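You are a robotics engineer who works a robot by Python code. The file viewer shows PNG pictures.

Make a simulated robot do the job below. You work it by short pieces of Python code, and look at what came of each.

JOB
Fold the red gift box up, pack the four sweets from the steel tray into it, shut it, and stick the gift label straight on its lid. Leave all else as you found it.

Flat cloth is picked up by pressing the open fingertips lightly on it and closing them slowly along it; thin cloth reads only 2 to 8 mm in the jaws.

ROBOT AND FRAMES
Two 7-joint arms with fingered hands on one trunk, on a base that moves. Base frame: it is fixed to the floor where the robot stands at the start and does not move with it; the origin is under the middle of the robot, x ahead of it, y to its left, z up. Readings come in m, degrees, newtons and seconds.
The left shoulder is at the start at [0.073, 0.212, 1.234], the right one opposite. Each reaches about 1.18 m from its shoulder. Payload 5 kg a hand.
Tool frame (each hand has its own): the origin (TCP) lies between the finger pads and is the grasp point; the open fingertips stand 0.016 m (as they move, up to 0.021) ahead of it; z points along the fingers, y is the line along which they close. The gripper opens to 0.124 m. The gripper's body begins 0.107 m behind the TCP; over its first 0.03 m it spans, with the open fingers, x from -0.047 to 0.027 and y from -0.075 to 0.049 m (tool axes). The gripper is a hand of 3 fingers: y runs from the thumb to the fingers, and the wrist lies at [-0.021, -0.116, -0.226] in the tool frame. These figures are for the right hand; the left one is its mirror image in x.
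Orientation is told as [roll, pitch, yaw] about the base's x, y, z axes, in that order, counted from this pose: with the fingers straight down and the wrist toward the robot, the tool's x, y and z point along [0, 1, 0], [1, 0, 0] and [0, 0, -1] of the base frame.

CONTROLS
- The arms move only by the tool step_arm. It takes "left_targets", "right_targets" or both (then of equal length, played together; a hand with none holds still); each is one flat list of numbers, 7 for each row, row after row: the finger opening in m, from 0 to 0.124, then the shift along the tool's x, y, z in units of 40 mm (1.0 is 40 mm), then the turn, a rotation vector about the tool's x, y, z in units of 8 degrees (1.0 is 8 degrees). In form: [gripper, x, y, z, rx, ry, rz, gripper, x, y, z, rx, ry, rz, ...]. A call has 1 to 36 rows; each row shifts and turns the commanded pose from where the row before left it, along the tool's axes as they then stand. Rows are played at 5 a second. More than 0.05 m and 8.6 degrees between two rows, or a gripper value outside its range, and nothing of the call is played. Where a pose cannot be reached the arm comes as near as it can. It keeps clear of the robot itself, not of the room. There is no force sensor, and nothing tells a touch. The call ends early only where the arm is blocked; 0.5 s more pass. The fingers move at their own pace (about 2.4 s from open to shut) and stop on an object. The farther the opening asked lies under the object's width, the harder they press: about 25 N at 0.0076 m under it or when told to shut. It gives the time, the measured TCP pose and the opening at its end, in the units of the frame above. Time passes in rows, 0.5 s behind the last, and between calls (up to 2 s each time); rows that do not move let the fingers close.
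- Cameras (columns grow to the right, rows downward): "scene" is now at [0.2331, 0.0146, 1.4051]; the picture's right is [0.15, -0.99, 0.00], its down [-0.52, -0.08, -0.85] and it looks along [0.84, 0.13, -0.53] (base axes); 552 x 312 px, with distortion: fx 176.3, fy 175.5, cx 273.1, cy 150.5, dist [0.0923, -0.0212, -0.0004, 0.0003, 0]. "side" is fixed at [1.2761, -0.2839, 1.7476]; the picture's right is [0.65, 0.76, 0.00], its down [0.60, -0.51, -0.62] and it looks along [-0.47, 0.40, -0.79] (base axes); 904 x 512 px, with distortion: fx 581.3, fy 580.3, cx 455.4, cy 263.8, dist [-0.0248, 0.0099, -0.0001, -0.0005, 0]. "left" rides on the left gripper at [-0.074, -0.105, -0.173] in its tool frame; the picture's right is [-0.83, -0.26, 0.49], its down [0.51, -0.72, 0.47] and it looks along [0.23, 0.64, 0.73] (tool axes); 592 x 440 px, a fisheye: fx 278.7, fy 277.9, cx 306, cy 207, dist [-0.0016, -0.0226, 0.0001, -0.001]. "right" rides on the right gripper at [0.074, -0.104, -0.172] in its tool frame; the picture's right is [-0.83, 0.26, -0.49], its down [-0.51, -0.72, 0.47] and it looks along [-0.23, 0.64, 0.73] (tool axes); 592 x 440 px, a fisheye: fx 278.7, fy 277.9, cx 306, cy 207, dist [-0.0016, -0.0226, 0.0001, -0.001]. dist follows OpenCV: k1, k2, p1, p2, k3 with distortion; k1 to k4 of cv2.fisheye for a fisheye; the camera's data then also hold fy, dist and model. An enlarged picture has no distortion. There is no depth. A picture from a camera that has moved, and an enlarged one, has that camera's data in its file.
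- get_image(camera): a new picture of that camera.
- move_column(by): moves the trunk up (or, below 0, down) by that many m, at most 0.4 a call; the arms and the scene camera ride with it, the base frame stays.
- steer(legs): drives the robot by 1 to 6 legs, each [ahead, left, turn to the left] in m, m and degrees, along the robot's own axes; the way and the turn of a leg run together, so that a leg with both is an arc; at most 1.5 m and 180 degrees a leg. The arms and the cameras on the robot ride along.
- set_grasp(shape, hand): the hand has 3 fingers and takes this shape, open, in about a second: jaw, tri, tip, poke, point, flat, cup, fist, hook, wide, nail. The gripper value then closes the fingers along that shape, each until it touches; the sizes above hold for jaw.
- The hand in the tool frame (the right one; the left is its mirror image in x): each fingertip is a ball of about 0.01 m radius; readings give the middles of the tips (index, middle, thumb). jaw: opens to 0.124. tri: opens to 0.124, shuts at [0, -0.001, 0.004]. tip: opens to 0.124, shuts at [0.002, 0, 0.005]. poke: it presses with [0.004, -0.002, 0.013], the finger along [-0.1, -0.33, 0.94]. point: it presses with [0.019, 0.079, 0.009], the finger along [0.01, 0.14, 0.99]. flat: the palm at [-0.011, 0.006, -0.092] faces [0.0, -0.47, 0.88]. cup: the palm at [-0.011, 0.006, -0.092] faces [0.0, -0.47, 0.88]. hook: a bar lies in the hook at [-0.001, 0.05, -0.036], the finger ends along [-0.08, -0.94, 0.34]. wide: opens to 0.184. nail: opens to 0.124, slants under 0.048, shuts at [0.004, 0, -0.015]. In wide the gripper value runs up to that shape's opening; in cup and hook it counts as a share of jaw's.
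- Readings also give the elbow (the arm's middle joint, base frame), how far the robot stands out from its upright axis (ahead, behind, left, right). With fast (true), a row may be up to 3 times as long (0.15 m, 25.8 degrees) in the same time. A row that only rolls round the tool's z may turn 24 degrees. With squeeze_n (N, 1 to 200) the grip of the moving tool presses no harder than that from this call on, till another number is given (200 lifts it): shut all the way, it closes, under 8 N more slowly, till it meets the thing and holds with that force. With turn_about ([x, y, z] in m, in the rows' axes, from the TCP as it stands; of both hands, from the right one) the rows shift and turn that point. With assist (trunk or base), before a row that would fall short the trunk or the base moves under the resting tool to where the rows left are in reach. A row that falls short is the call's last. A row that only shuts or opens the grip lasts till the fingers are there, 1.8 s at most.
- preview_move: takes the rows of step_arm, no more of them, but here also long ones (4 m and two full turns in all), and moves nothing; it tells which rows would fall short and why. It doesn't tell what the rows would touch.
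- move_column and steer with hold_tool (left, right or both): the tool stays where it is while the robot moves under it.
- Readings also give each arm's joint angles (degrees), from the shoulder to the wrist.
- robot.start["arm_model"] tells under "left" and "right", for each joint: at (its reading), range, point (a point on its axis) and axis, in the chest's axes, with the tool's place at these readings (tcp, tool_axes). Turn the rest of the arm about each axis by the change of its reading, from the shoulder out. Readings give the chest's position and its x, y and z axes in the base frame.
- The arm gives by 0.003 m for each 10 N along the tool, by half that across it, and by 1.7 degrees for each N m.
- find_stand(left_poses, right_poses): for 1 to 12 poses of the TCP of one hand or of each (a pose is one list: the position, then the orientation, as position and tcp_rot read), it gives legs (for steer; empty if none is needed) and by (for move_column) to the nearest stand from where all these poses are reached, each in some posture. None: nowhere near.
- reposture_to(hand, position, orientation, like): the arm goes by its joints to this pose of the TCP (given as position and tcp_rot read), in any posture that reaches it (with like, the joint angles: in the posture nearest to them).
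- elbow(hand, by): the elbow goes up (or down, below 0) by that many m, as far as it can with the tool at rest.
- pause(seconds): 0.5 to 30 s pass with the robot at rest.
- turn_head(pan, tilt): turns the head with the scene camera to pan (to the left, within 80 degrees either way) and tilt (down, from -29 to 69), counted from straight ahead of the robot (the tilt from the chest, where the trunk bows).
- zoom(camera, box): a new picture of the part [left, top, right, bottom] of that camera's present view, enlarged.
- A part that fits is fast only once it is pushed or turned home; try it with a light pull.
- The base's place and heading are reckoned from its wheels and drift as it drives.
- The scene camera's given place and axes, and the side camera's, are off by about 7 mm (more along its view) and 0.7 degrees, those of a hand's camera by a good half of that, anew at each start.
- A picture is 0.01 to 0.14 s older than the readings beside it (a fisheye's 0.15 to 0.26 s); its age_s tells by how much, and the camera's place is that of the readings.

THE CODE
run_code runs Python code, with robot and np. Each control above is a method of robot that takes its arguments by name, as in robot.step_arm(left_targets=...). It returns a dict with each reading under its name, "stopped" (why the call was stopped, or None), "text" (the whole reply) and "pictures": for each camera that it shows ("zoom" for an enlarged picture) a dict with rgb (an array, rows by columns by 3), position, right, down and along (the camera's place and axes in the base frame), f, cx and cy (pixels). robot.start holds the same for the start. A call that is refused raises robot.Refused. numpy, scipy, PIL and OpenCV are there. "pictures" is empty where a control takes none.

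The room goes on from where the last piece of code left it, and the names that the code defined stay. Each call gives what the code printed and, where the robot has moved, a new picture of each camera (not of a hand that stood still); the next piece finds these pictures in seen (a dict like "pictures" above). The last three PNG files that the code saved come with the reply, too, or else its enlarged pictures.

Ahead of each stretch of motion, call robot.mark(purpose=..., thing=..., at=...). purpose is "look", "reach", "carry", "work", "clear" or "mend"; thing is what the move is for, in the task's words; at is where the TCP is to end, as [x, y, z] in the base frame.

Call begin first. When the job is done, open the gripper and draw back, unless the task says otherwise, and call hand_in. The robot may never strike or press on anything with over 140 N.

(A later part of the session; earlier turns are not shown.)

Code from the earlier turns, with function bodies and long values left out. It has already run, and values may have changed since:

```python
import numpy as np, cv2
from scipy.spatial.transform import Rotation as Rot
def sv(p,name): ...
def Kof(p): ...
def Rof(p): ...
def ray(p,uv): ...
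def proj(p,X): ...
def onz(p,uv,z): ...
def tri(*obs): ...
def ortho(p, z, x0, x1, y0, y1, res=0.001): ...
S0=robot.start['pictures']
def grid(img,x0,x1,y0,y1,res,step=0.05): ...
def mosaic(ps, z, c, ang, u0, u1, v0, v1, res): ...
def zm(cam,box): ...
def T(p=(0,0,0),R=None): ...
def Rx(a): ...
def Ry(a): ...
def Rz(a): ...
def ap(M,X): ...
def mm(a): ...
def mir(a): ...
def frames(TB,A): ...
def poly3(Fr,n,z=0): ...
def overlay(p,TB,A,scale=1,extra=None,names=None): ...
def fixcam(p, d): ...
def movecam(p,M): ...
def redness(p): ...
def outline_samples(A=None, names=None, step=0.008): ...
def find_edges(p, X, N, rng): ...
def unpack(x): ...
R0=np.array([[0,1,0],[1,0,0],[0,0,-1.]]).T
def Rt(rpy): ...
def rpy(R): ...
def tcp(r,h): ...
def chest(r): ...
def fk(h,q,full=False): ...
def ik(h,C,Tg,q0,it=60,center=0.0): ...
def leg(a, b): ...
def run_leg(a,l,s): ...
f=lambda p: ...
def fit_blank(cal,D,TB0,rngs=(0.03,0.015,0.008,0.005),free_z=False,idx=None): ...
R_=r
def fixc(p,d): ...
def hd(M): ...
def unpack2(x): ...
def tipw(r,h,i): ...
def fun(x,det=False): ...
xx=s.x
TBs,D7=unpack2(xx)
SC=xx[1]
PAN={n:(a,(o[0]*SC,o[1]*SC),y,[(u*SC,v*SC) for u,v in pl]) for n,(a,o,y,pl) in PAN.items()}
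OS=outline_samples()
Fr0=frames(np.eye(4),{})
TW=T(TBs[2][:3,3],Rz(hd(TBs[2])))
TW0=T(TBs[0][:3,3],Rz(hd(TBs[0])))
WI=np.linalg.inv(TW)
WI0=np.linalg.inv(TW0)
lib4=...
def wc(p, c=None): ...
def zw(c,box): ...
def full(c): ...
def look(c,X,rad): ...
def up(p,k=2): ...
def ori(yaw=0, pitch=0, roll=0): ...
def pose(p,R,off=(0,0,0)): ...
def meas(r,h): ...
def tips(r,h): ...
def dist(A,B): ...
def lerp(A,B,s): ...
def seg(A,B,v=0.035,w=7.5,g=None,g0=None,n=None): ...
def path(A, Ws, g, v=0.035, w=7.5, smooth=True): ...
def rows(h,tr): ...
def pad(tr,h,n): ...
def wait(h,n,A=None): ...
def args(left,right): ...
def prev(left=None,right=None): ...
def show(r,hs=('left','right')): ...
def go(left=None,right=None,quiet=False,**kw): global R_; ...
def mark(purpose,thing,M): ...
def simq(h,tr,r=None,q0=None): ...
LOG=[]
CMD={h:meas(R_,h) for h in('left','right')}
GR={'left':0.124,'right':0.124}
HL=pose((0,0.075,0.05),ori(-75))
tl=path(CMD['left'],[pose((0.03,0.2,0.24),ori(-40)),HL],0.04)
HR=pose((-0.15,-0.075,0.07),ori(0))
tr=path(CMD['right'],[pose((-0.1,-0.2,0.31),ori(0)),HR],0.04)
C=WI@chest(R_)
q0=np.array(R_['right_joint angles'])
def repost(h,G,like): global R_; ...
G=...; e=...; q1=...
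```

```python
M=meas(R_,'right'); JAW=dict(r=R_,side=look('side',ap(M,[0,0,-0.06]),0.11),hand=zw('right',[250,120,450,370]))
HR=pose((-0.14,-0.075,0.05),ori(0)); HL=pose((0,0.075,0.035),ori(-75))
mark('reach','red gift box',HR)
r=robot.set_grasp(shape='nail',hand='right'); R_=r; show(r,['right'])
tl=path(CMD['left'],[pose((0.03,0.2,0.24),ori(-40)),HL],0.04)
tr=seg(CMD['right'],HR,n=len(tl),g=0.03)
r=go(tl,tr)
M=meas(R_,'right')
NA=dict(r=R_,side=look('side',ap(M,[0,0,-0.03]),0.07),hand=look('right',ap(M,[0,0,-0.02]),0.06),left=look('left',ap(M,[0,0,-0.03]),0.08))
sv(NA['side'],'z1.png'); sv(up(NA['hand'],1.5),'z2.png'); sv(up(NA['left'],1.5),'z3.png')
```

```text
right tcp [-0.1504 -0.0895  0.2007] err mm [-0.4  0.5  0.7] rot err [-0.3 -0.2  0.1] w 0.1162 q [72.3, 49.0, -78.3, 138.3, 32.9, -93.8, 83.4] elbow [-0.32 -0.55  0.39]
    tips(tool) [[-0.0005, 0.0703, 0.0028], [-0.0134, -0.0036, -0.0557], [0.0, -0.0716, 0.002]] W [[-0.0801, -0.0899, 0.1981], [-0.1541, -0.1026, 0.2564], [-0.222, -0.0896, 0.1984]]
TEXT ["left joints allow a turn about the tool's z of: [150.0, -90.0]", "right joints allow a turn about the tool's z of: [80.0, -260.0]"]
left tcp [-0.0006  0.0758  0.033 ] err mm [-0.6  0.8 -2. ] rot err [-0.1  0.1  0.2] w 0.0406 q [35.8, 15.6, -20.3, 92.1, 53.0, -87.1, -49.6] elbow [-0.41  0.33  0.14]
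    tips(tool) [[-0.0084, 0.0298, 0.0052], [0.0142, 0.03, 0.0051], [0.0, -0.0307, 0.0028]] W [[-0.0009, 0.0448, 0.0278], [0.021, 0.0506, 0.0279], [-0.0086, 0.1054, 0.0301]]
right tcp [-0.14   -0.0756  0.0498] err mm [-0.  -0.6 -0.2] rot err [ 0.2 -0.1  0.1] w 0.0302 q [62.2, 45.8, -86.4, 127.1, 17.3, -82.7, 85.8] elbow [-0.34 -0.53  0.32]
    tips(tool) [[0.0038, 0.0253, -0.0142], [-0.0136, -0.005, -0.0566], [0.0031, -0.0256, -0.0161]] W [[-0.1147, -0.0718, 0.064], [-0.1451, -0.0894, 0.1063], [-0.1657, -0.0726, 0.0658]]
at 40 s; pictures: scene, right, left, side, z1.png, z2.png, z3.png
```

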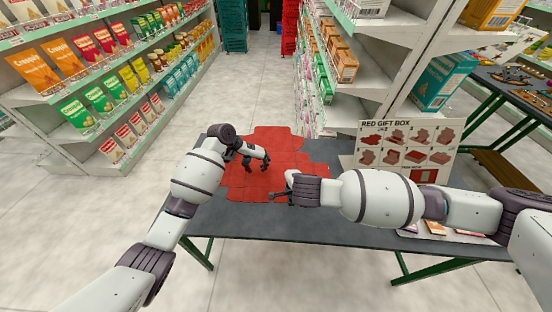

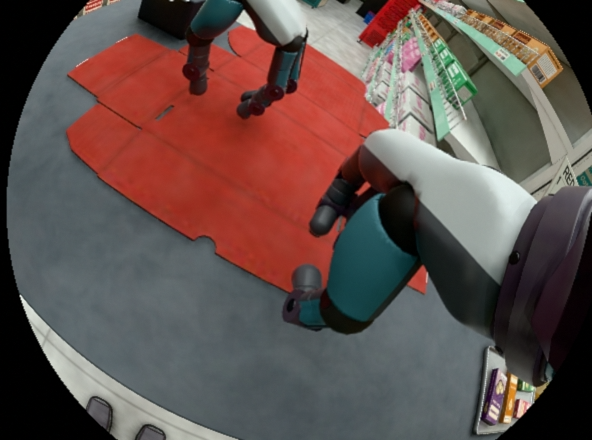

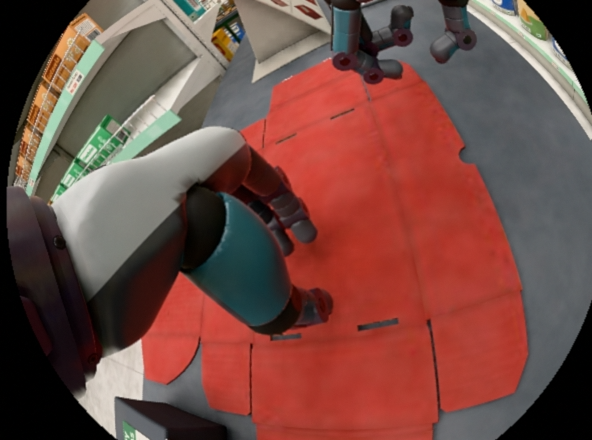

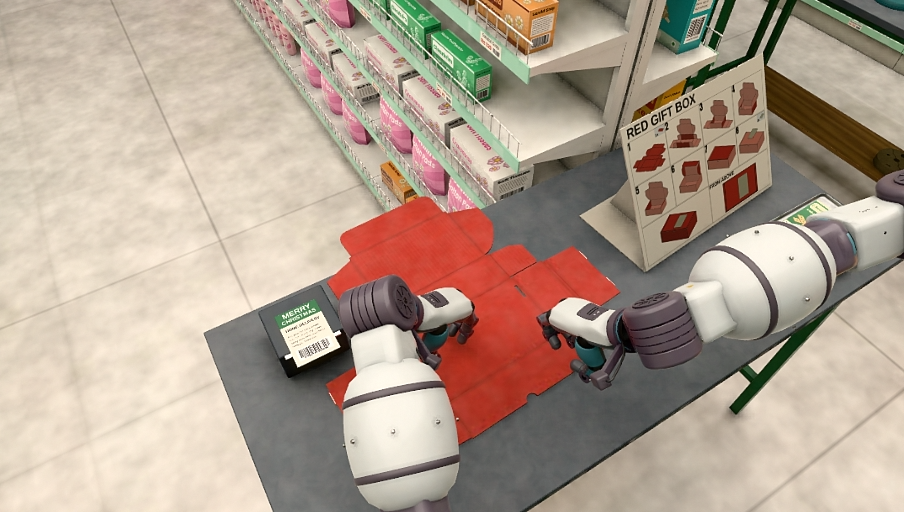

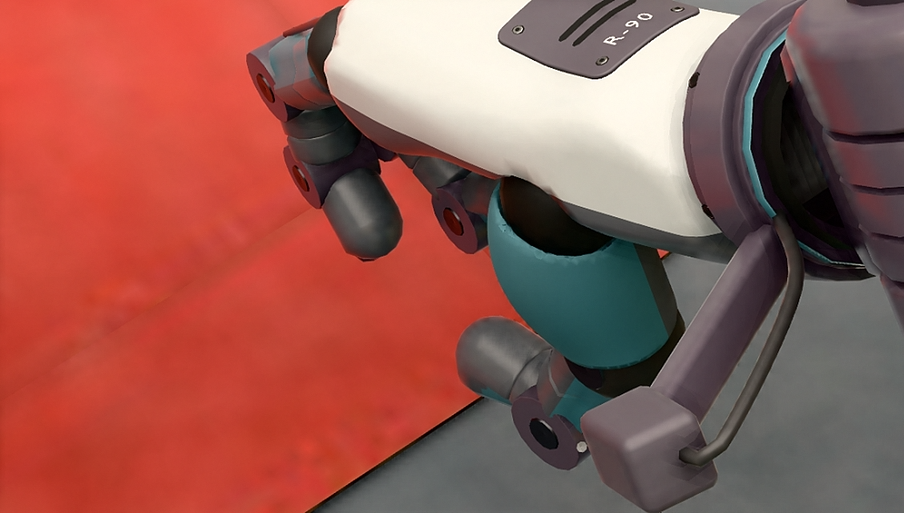

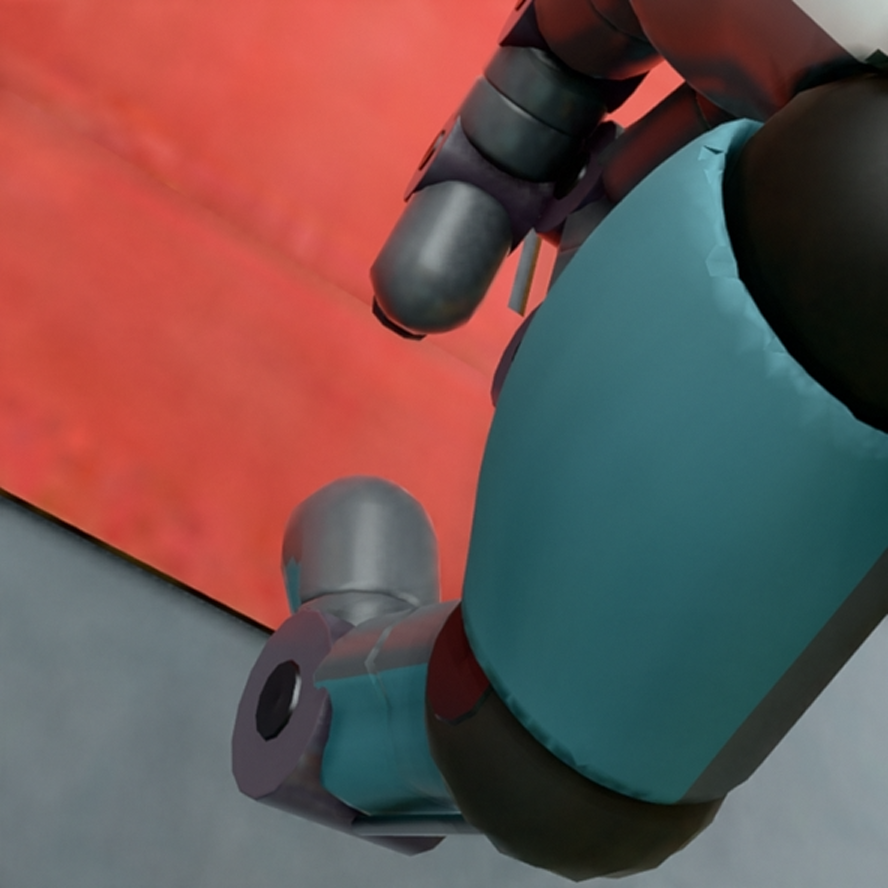

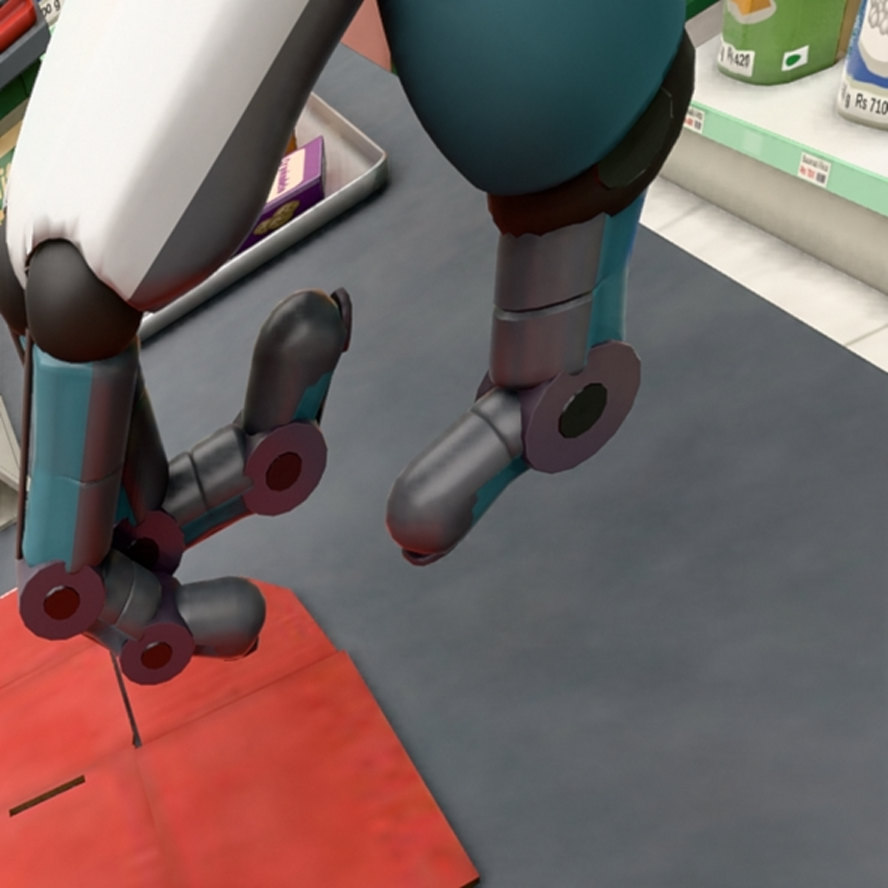

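```python
M=meas(R_,'right'); Mi=np.linalg.inv(M); f15=lambda u:((u[0]+0.5)/1.5-0.5,(u[1]+0.5)/1.5-0.5)
pts={'th ball':((498,358),(358,552),(432,512)),'th dip':((544,433),(277,699),(582,410)),'ix ball':((370,228),(432,270),(228,615)),'ix dip':((299,174),(432,153),(156,654)),'ix pip':((265,87),None,(60,602)),'ix nail':((366,260),(398,328),(252,650)),'mid dip':((452,221),None,(284,470))}
for k,(a,b,c) in pts.items():
    ob=[(NA['side'],a),(NA['left'],f15(c))]+([(NA['hand'],f15(b))] if b else [])
    X,e=tri(*ob); print(k,ap(Mi,X)*1000,e*1000)
tp=tips(R_,'right')
a=look('left',tp[2],0.025); b=look('left',tp[0],0.025)
def plane_view(p,M,x0,y0,y1,z0,z1,res=0.0001):
    ys=np.arange(y1,y0,-res); zs=np.arange(z0,z1,res); Zz,Yy=np.meshgrid(zs,ys,indexing='ij')
    uv=proj(p,ap(M,np.c_[np.full(Yy.size,x0),Yy.ravel(),Zz.ravel()])).astype(np.float32).reshape(Yy.shape+(2,))
    return cv2.remap(p['rgb'].astype(np.uint8),uv[...,0],uv[...,1],cv2.INTER_CUBIC)
sv(up(a,1.5),'z1.png'); sv(up(b,1.5),'z2.png')
print(proj(a,tp[2])*1.5,proj(b,tp[0])*1.5,a['f'],np.linalg.norm(a['position']-tp[2]),Mi[:3,:3]@(tp[2]-a['position']))
c=look('scene',tp[2],0.06); sv(up(c,2),'z3.png')
```

```text
th ball [  2.6992 -24.4307 -14.9589] 1.0788697548388615
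th dip [ 12.0992 -51.3811 -25.6051] 0.5657631028536584
ix ball [  5.5572  24.8092 -16.8669] 1.2095022947515917
ix dip [ 12.7428  45.3684 -20.3972] 0.8924336447363513
ix pip [ 16.5966  61.8454 -47.7641] 0.12688026454737847
ix nail [ 4.4171 21.7401 -3.233 ] 2.1870133850438176
mid dip [ -2.4513   4.8307 -39.3898] 0.13075287400905744
[[386.536  501.7512]] [[414.3774 485.094 ]] 1582.1326586538898 0.27530850669088447 [-0.2266 -0.0723  0.1387]
at 40 s; pictures: z1.png, z2.png, z3.png
```

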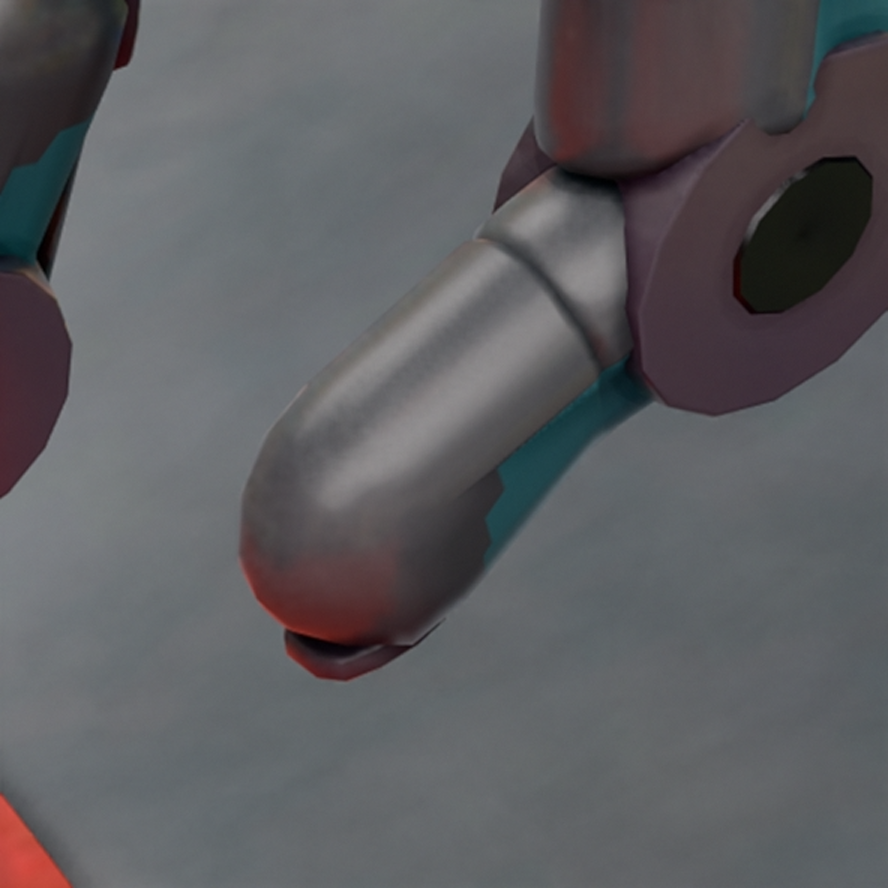

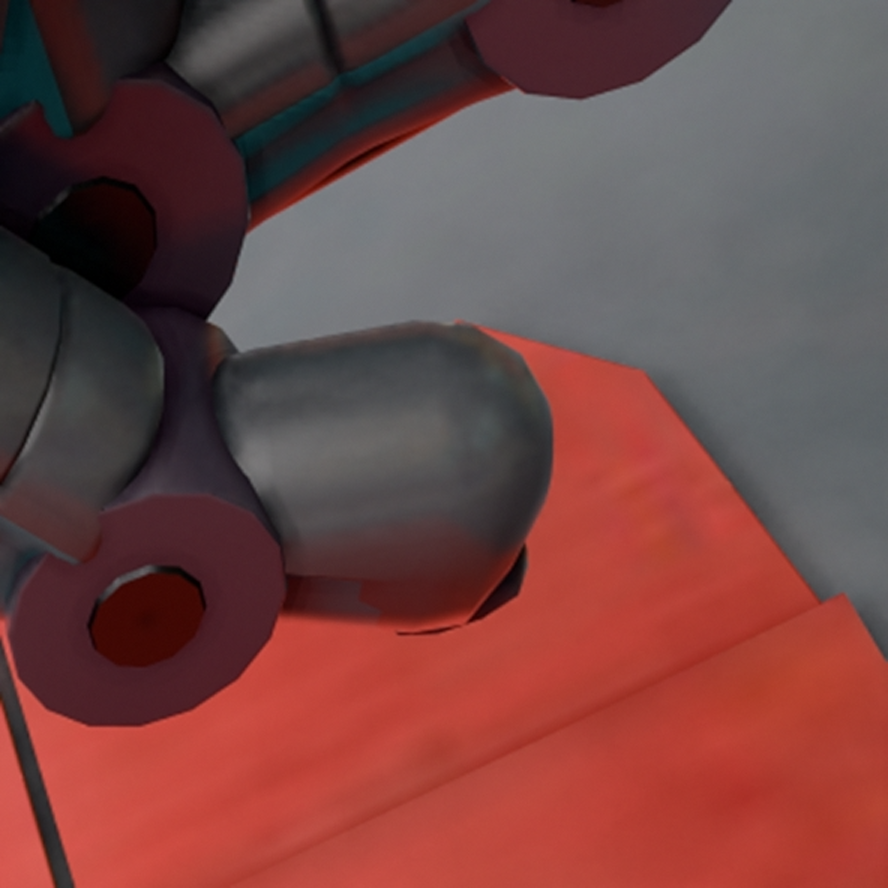

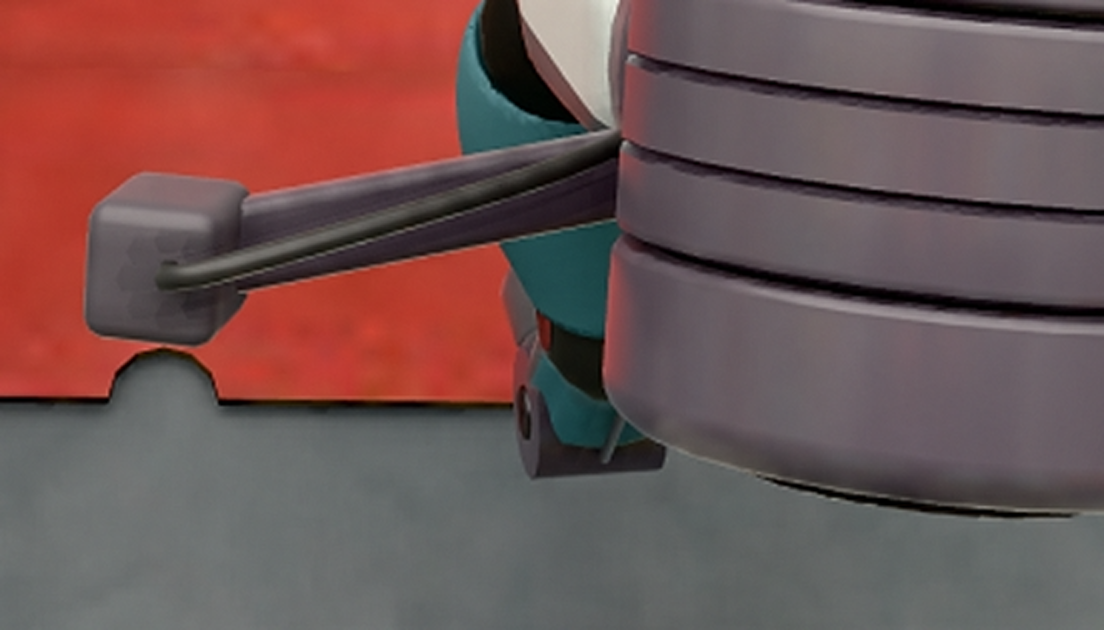

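```python
NAIL=np.array([0.003,-0.022,-0.002]); XF=-0.0762*SC; HF=0.0732*SC; print(XF,HF)
HL2=pose((0,0.075,0.012),ori(-75,-1))
N0=pose((XF-HF-0.010,-0.072,-0.0035),ori(0,6),NAIL); Nm=pose((XF-HF-0.010,-0.072,0.008),ori(0,6),NAIL)
mark('reach','red gift box',N0)
tl=seg(CMD['left'],pose((0,0.075,0.02),ori(-75,-1)),n=2); tl+=seg(tl[-1][0],HL2,n=3)
tr=seg(CMD['right'],Nm,n=2)+seg(Nm,N0,n=3)
r=go(tl,tr)
tp=tips(R_,'right'); a=look('left',tp[2],0.04); sv(up(a,1.5),'z1.png')
b=look('right',tips(R_,'left').mean(0),0.06); sv(up(b,1.5),'z2.png')
```

```text
-0.07718266254996142 0.07414397504799444
TEXT ["left joints allow a turn about the tool's z of: [150.0, -90.0]", "right joints allow a turn about the tool's z of: [50.0, -80.0]"]
left tcp [0.0025 0.0748 0.0163] err mm [ 2.5 -0.2  4.3] rot err [-0.6 -0.3  0.2] w 0.0409 q [35.5, 15.5, -20.9, 90.6, 52.4, -85.6, -50.6] elbow [-0.42  0.33  0.13]
    tips(tool) [[-0.0084, 0.0298, 0.0052], [0.0147, 0.0296, 0.0049], [0.0, -0.0307, 0.0028]] W [[0.0022, 0.0439, 0.0108], [0.0244, 0.0501, 0.0112], [-0.0056, 0.1045, 0.0137]]
right tcp [-0.1387 -0.0748 -0.0014] err mm [0.5 0.2 1.7] rot err [ 0.1 -0.2  0.1] w 0.0302 q [57.6, 45.0, -90.0, 123.5, 3.9, -79.1, 89.9] elbow [-0.36 -0.52  0.29]
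    tips(tool) [[0.0038, 0.0253, -0.0142], [-0.0136, -0.005, -0.0566], [0.0031, -0.0256, -0.0161]] W [[-0.1151, -0.071, 0.0154], [-0.1498, -0.0886, 0.0543], [-0.1659, -0.0718, 0.0118]]
at 41 s; pictures: scene, right, left, side, z1.png, z2.png
```

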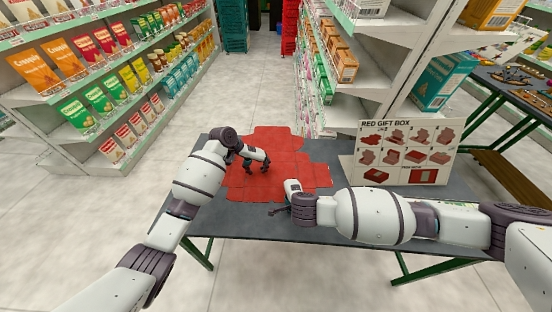

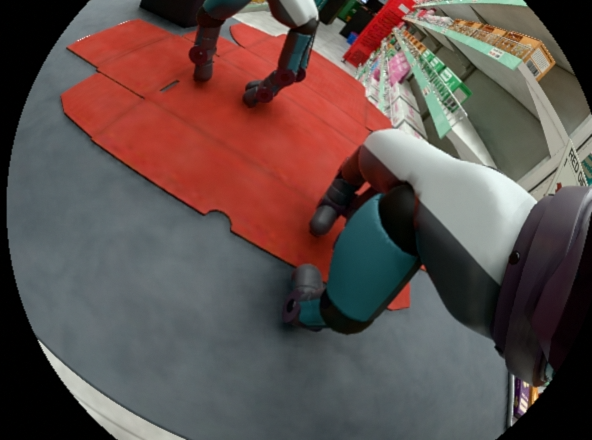

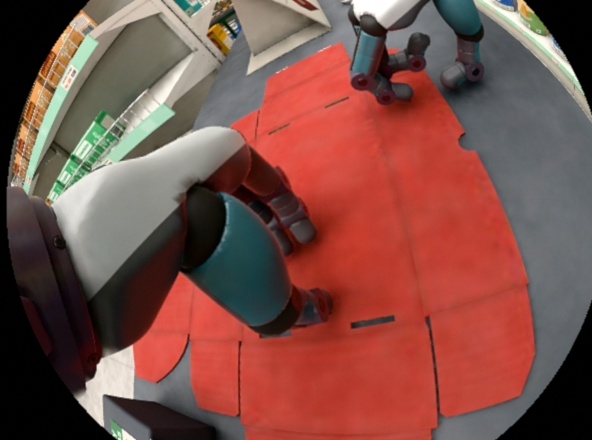

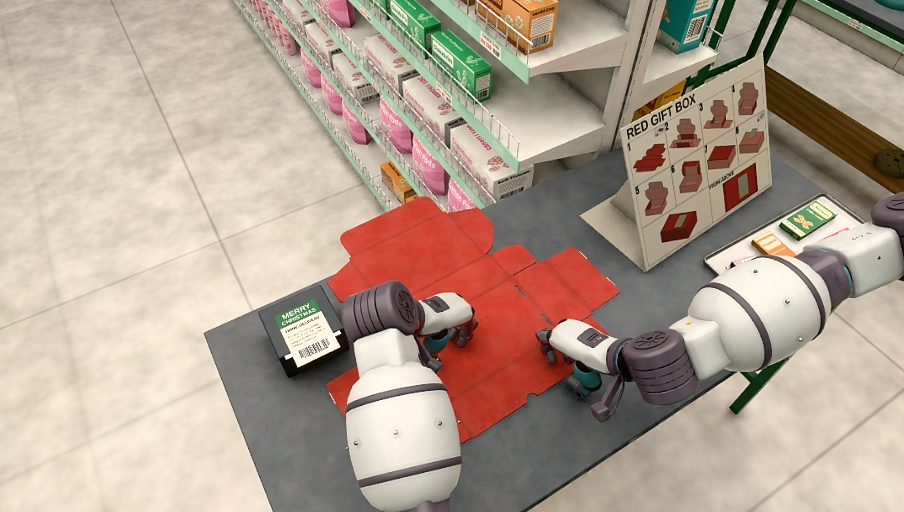

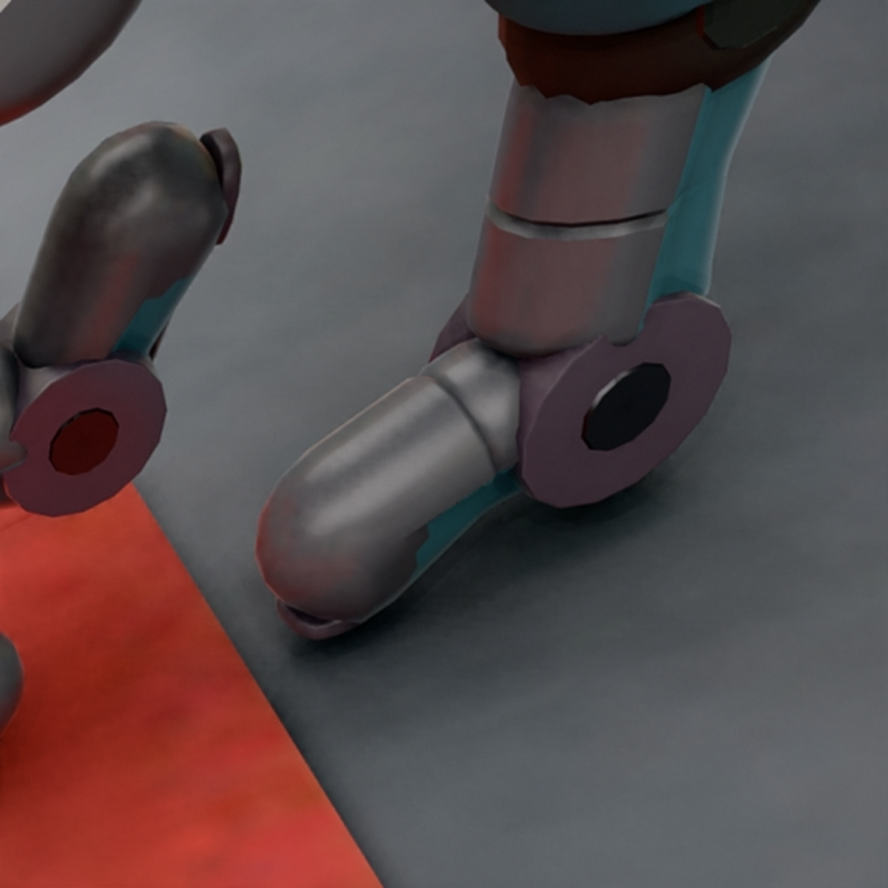

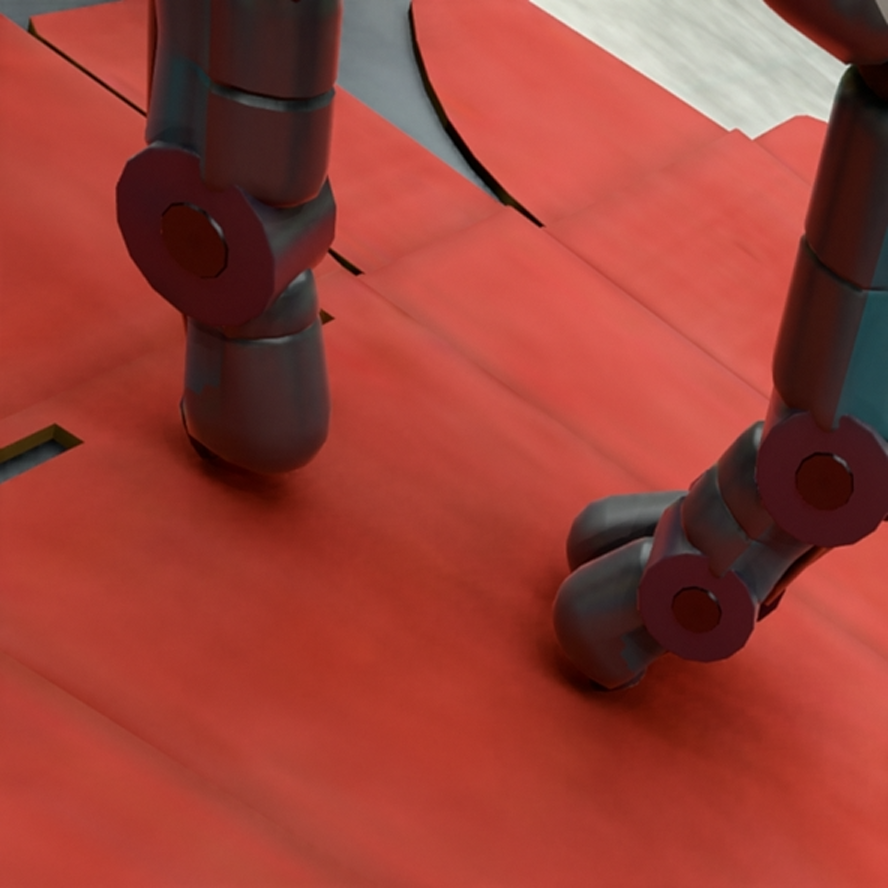

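```python
N1=pose((XF-HF+0.005,-0.072,-0.0042),ori(0,6),NAIL)
mark('work','red gift box',N1)
r=go(None,seg(CMD['right'],N1,n=4)); show(r,['left'])
tp=tips(R_,'right'); a=look('left',tp[2],0.04); sv(up(a,1.5),'z1.png')
sv(overlay(look('left',(-0.12,0,0),0.13),np.eye(4),{},1.5),'z2.png')
```

```text
TEXT ["right joints allow a turn about the tool's z of: [50.0, -80.0]"]
right tcp [-0.126  -0.0744 -0.0049] err mm [-1.8  0.6 -1.1] rot err [ 0.1 -0.1  0.1] w 0.0305 q [58.0, 44.5, -89.4, 122.0, 4.8, -78.0, 89.1] elbow [-0.36 -0.52  0.29]
    tips(tool) [[0.0038, 0.0253, -0.0142], [-0.0136, -0.005, -0.0566], [0.0019, -0.0266, -0.0168]] W [[-0.1024, -0.0706, 0.0119], [-0.137, -0.0882, 0.0508], [-0.1542, -0.0726, 0.0089]]
left tcp [0.0024 0.0753 0.0162] err mm [2.4 0.3 4.2] rot err [-0.6 -0.3  0.3] w 0.0401 q [35.5, 15.5, -20.8, 90.7, 52.4, -85.5, -50.6] elbow [-0.42  0.33  0.13]
    tips(tool) [[-0.009, 0.0282, 0.0054], [0.0147, 0.0296, 0.0049], [0.0, -0.0307, 0.0028]] W [[0.0011, 0.0458, 0.0105], [0.0244, 0.0507, 0.0111], [-0.0057, 0.1049, 0.0136]]
at 42 s; pictures: scene, right, side, z1.png, z2.png
```

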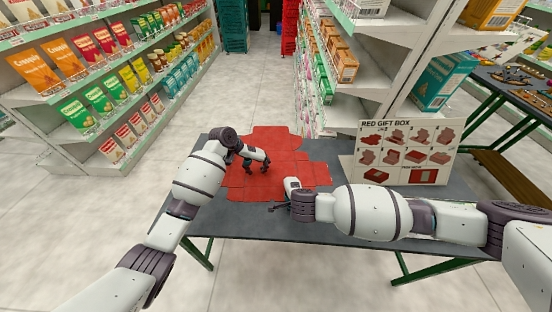

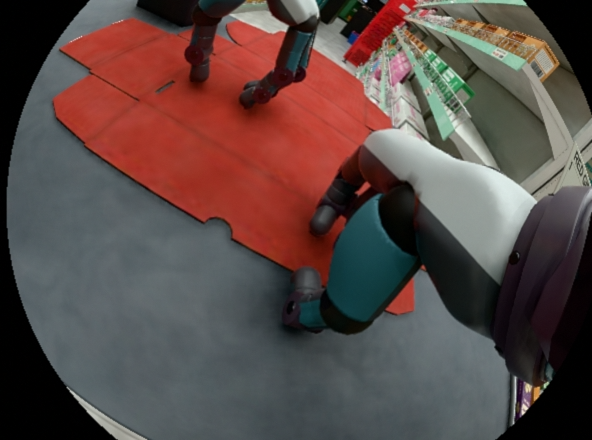

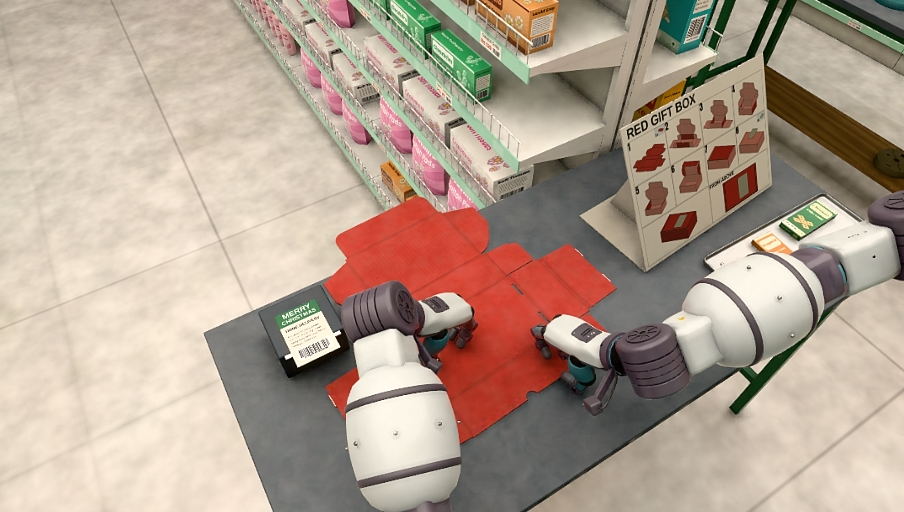

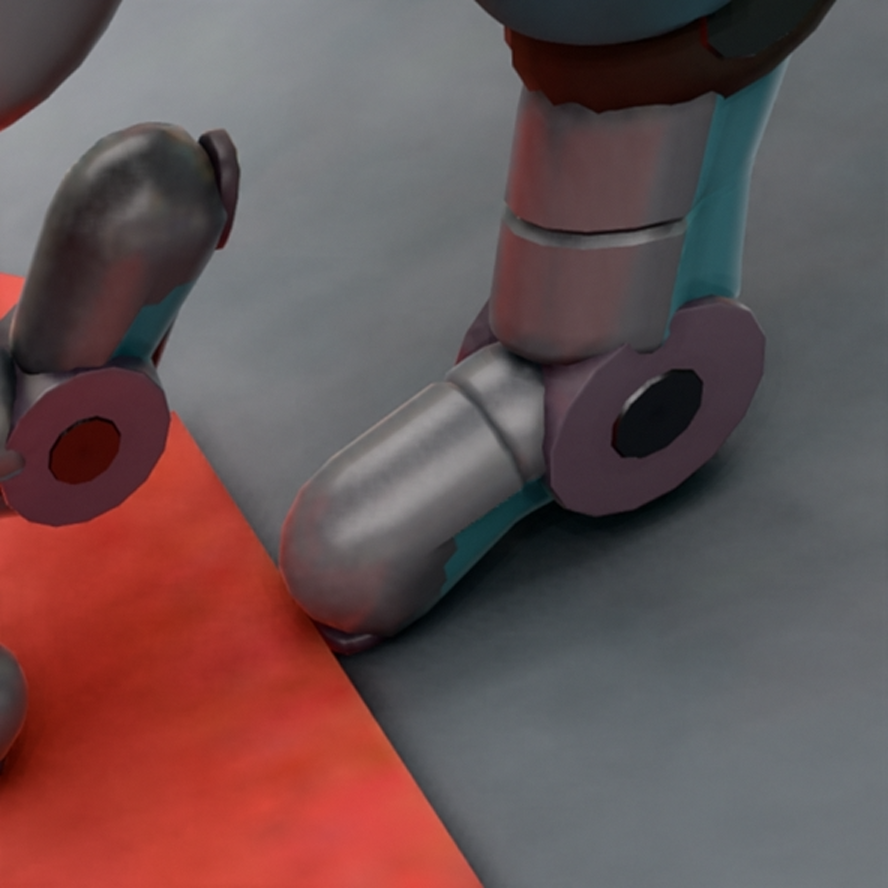

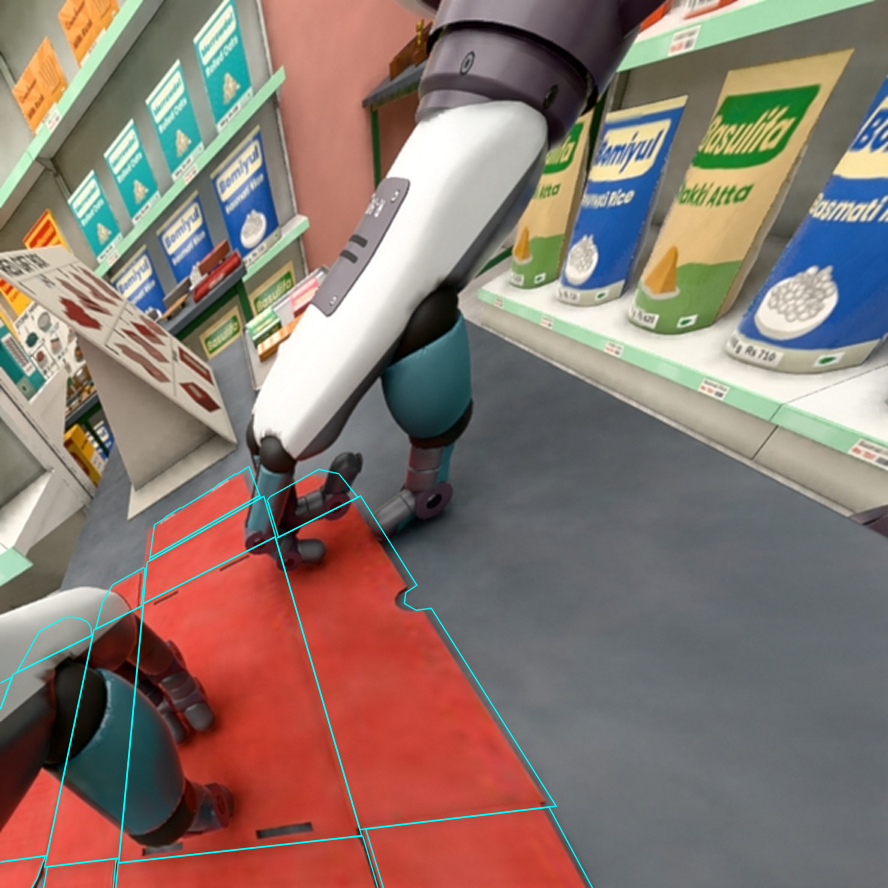

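```python
def fitflat(ps,TB0,rngs=(0.015,0.008,0.004),free_z=False):
    Z7={'x':np.zeros(6)}; return fit_blank({'x':ps},Z7,TB0,rngs,free_z)
ps=[zw('side',[320,190,640,460]),zw('scene',[205,120,340,210])]
for p in ps: print(fitflat([p],np.eye(4))[1:])
TBc=fitflat(ps,np.eye(4))[0]
pl=[look('left',(-0.1,0.1,0),0.1),look('left',(-0.12,-0.02,0),0.1),zw('left',[140,250,330,440])]; pr=[zw('right',[60,10,260,230]),zw('right',[150,100,350,300])]
print('L',fitflat(pl,TBc,free_z=True)[1:],'R',fitflat(pr,TBc,free_z=True)[1:])
a=look('left',tp[2]+[0.005,0,-0.01],0.012); sv(up(a,1.5),'z1.png')
b=look('right',(-0.145,0,0),0.02); sv(up(b,1.5),'z2.png')
c=look('side',tp[2],0.05); sv(c,'z3.png')
print(proj(a,tp[2])*1.5, a['f'])
```

```text
(array([ 0.0037,  0.0013, -0.    ,  1.4503]), np.float64(0.1948204729926857), 145)
(array([0.0058, 0.0004, 0.    , 1.3072]), np.float64(0.20442793525232922), 154)
L (array([ 0.0043,  0.0007, -0.0011,  1.1024]), np.float64(0.28020788331851587), 165) R (array([ 0.0048,  0.0021, -0.002 ,  0.9818]), np.float64(0.1851028822823219), 116)
[[499.9384 301.6216]] 2203.570738755834
at 42 s; pictures: z1.png, z2.png, z3.png
```

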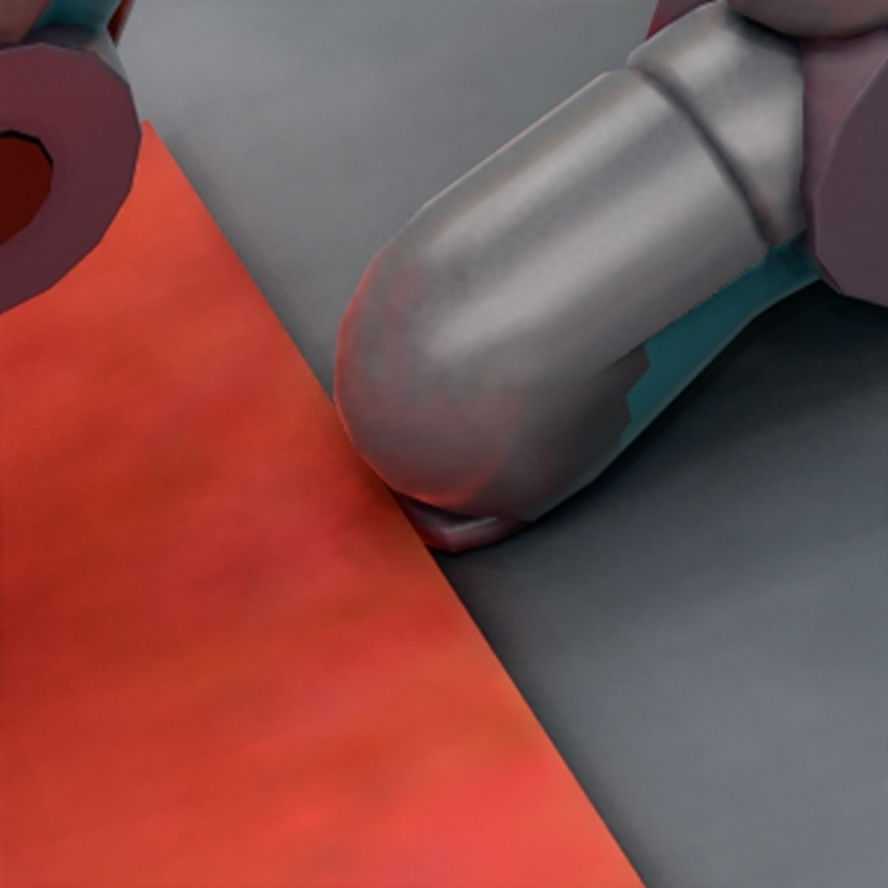

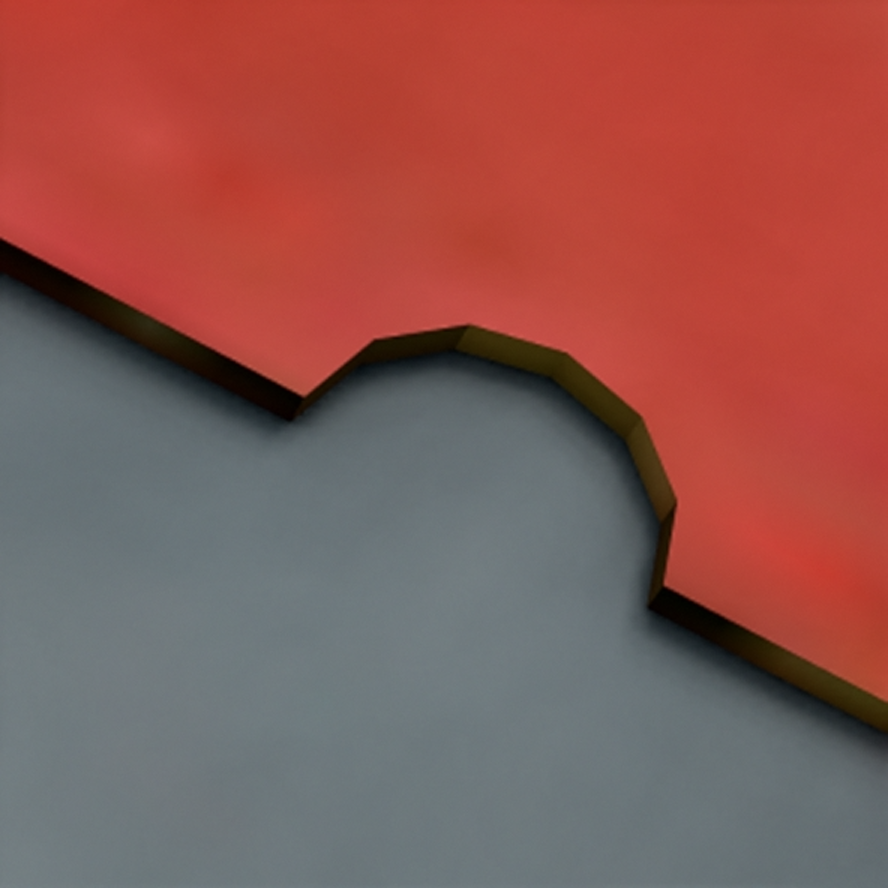

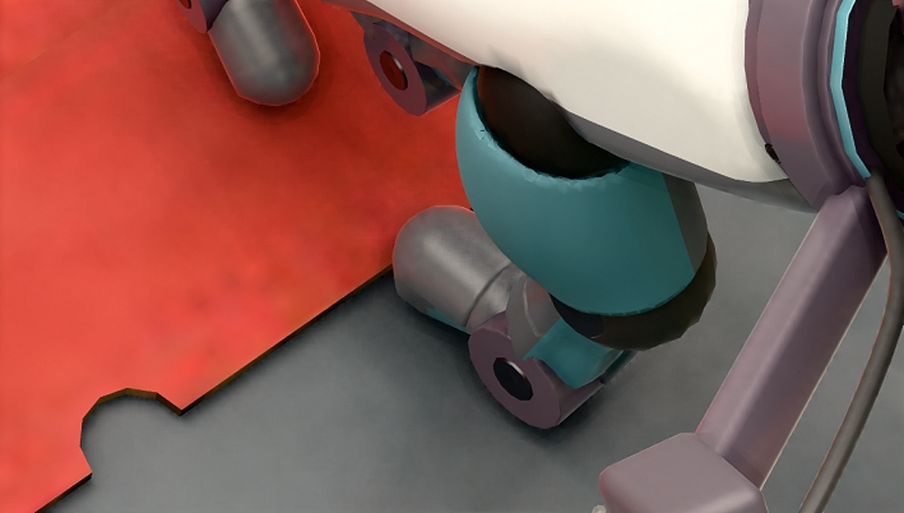

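```python
A0=CMD['right'].copy()
def arcF(th,r): return T((0.0712-r*np.cos(np.radians(th)),0,r*np.sin(np.radians(th))))@A0
tr=[(arcF(th,0.0712-0.0015*min(1,th/20)),None) for th in (2,5,9,14,20,27,35)]
mark('work','red gift box',tr[-1][0])
r=go(None,tr); show(r,['left'])
tp=tips(R_,'right'); a=look('left',tp[2],0.03); sv(up(a,1.5),'z1.png')
sv(overlay(look('left',(-0.12,0,0),0.13),TBc,{'F':35},1.5),'z2.png')
```

```text
TEXT ["right joints allow a turn about the tool's z of: [50.0, -80.0]"]
right tcp [-0.1098 -0.0759  0.0364] err mm [ 0.3 -0.9  0.3] rot err [ 0.1 -0.2  0.1] w 0.0298 q [60.8, 45.1, -87.3, 123.8, 9.2, -79.7, 87.0] elbow [-0.34 -0.52  0.31]
    tips(tool) [[0.0038, 0.0253, -0.0142], [-0.0136, -0.005, -0.0566], [0.0028, -0.0246, -0.0168]] W [[-0.0862, -0.072, 0.0532], [-0.1209, -0.0896, 0.0921], [-0.1361, -0.0731, 0.0504]]
left tcp [0.002  0.0743 0.0165] err mm [ 2.  -0.7  4.5] rot err [-0.5 -0.2  0.2] w 0.0406 q [35.4, 15.5, -20.9, 90.5, 52.3, -85.5, -50.7] elbow [-0.41  0.33  0.14]
    tips(tool) [[-0.009, 0.029, 0.0049], [0.015, 0.0299, 0.0057], [0.0, -0.0307, 0.0028]] W [[0.0009, 0.044, 0.0113], [0.0243, 0.0494, 0.0105], [-0.006, 0.104, 0.0139]]
at 44 s; pictures: scene, right, side, z1.png, z2.png
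```

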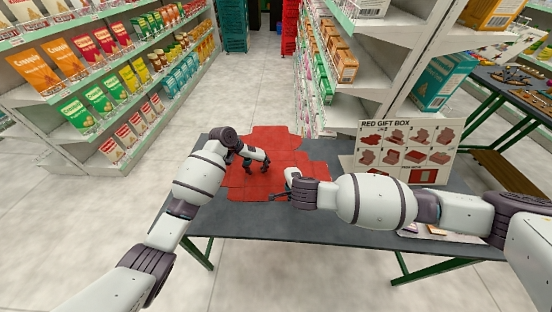

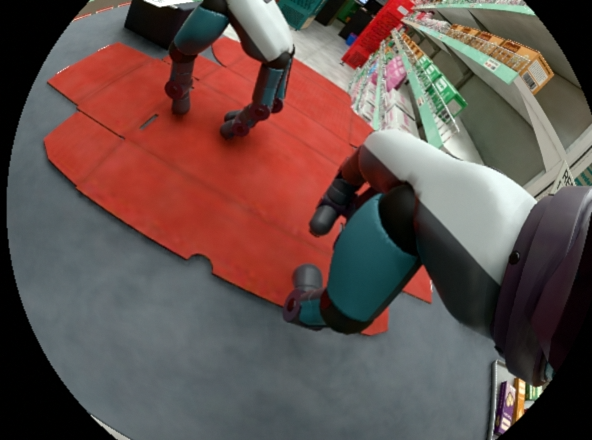

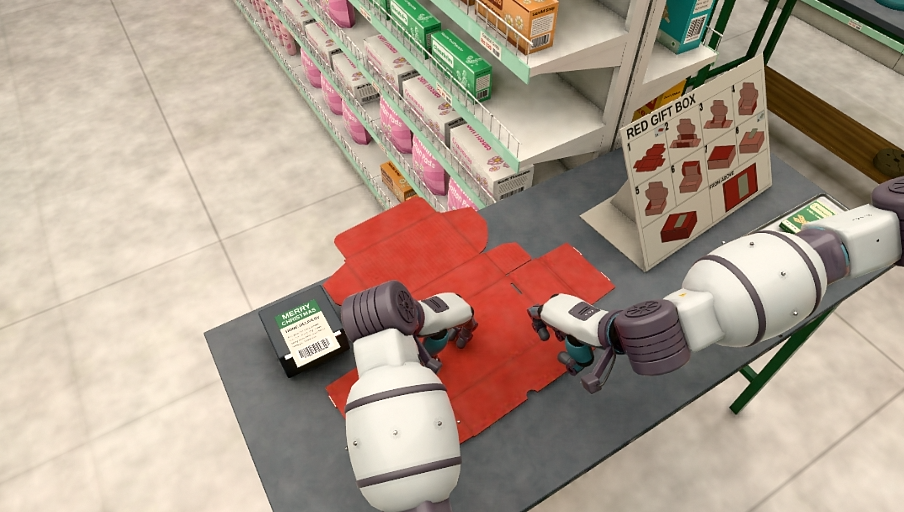

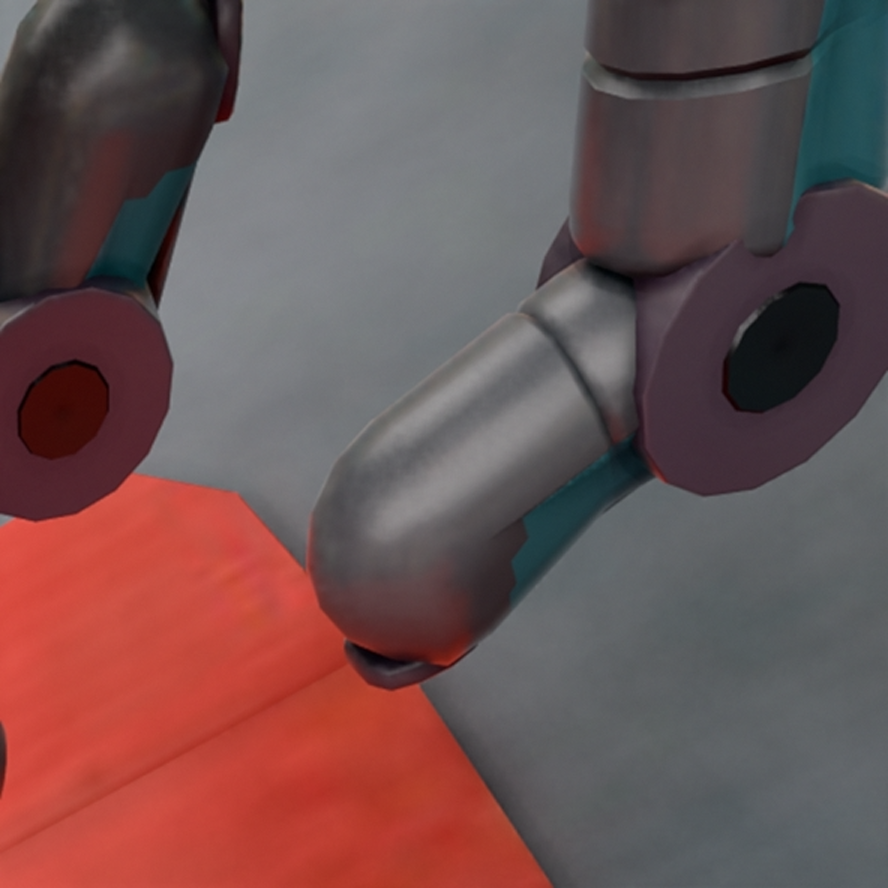

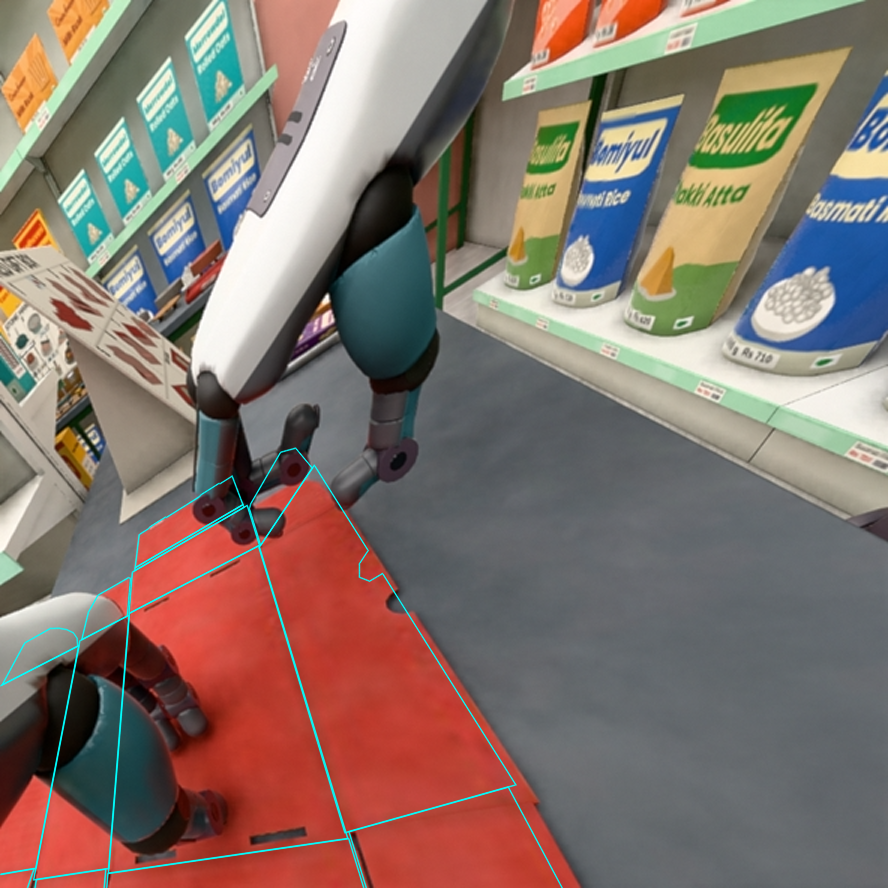

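```python
TH=0.0024; HZ=-0.0012; ZB=-0.001
ps=[zw('side',[320,190,640,460]),zw('scene',[205,120,340,210])]
for p in ps: print(fitflat([p],TBc)[1:])
TBc=fitflat(ps,TBc)[0]
sv(overlay(look('right',(-0.12,0.08,0),0.09),TBc,{},1.5),'z1.png')
sd=wc(S0['side'],'side')
print('near edge',onz(sd,[(530,511),(700,385),(903,246)],-0.0035))
sc=zw('scene',[140,120,340,250]); o=ortho(sc,-0.0035,-0.4,0.42,-0.45,0.5,0.001); sv(grid(o,-0.4,0.42,-0.45,0.5,0.001),'z2.png')
```

```text
(array([ 0.0051,  0.0013, -0.    ,  1.9227]), np.float64(0.18857207979159116), 144)
(array([0.0073, 0.0005, 0.    , 1.7651]), np.float64(0.16877287321834653), 141)
near edge [[-0.2942  0.1181 -0.0035]
 [-0.2953 -0.2618 -0.0035]
 [-0.3182 -0.8697 -0.0035]]
at 44 s; pictures: z1.png, z2.png
```

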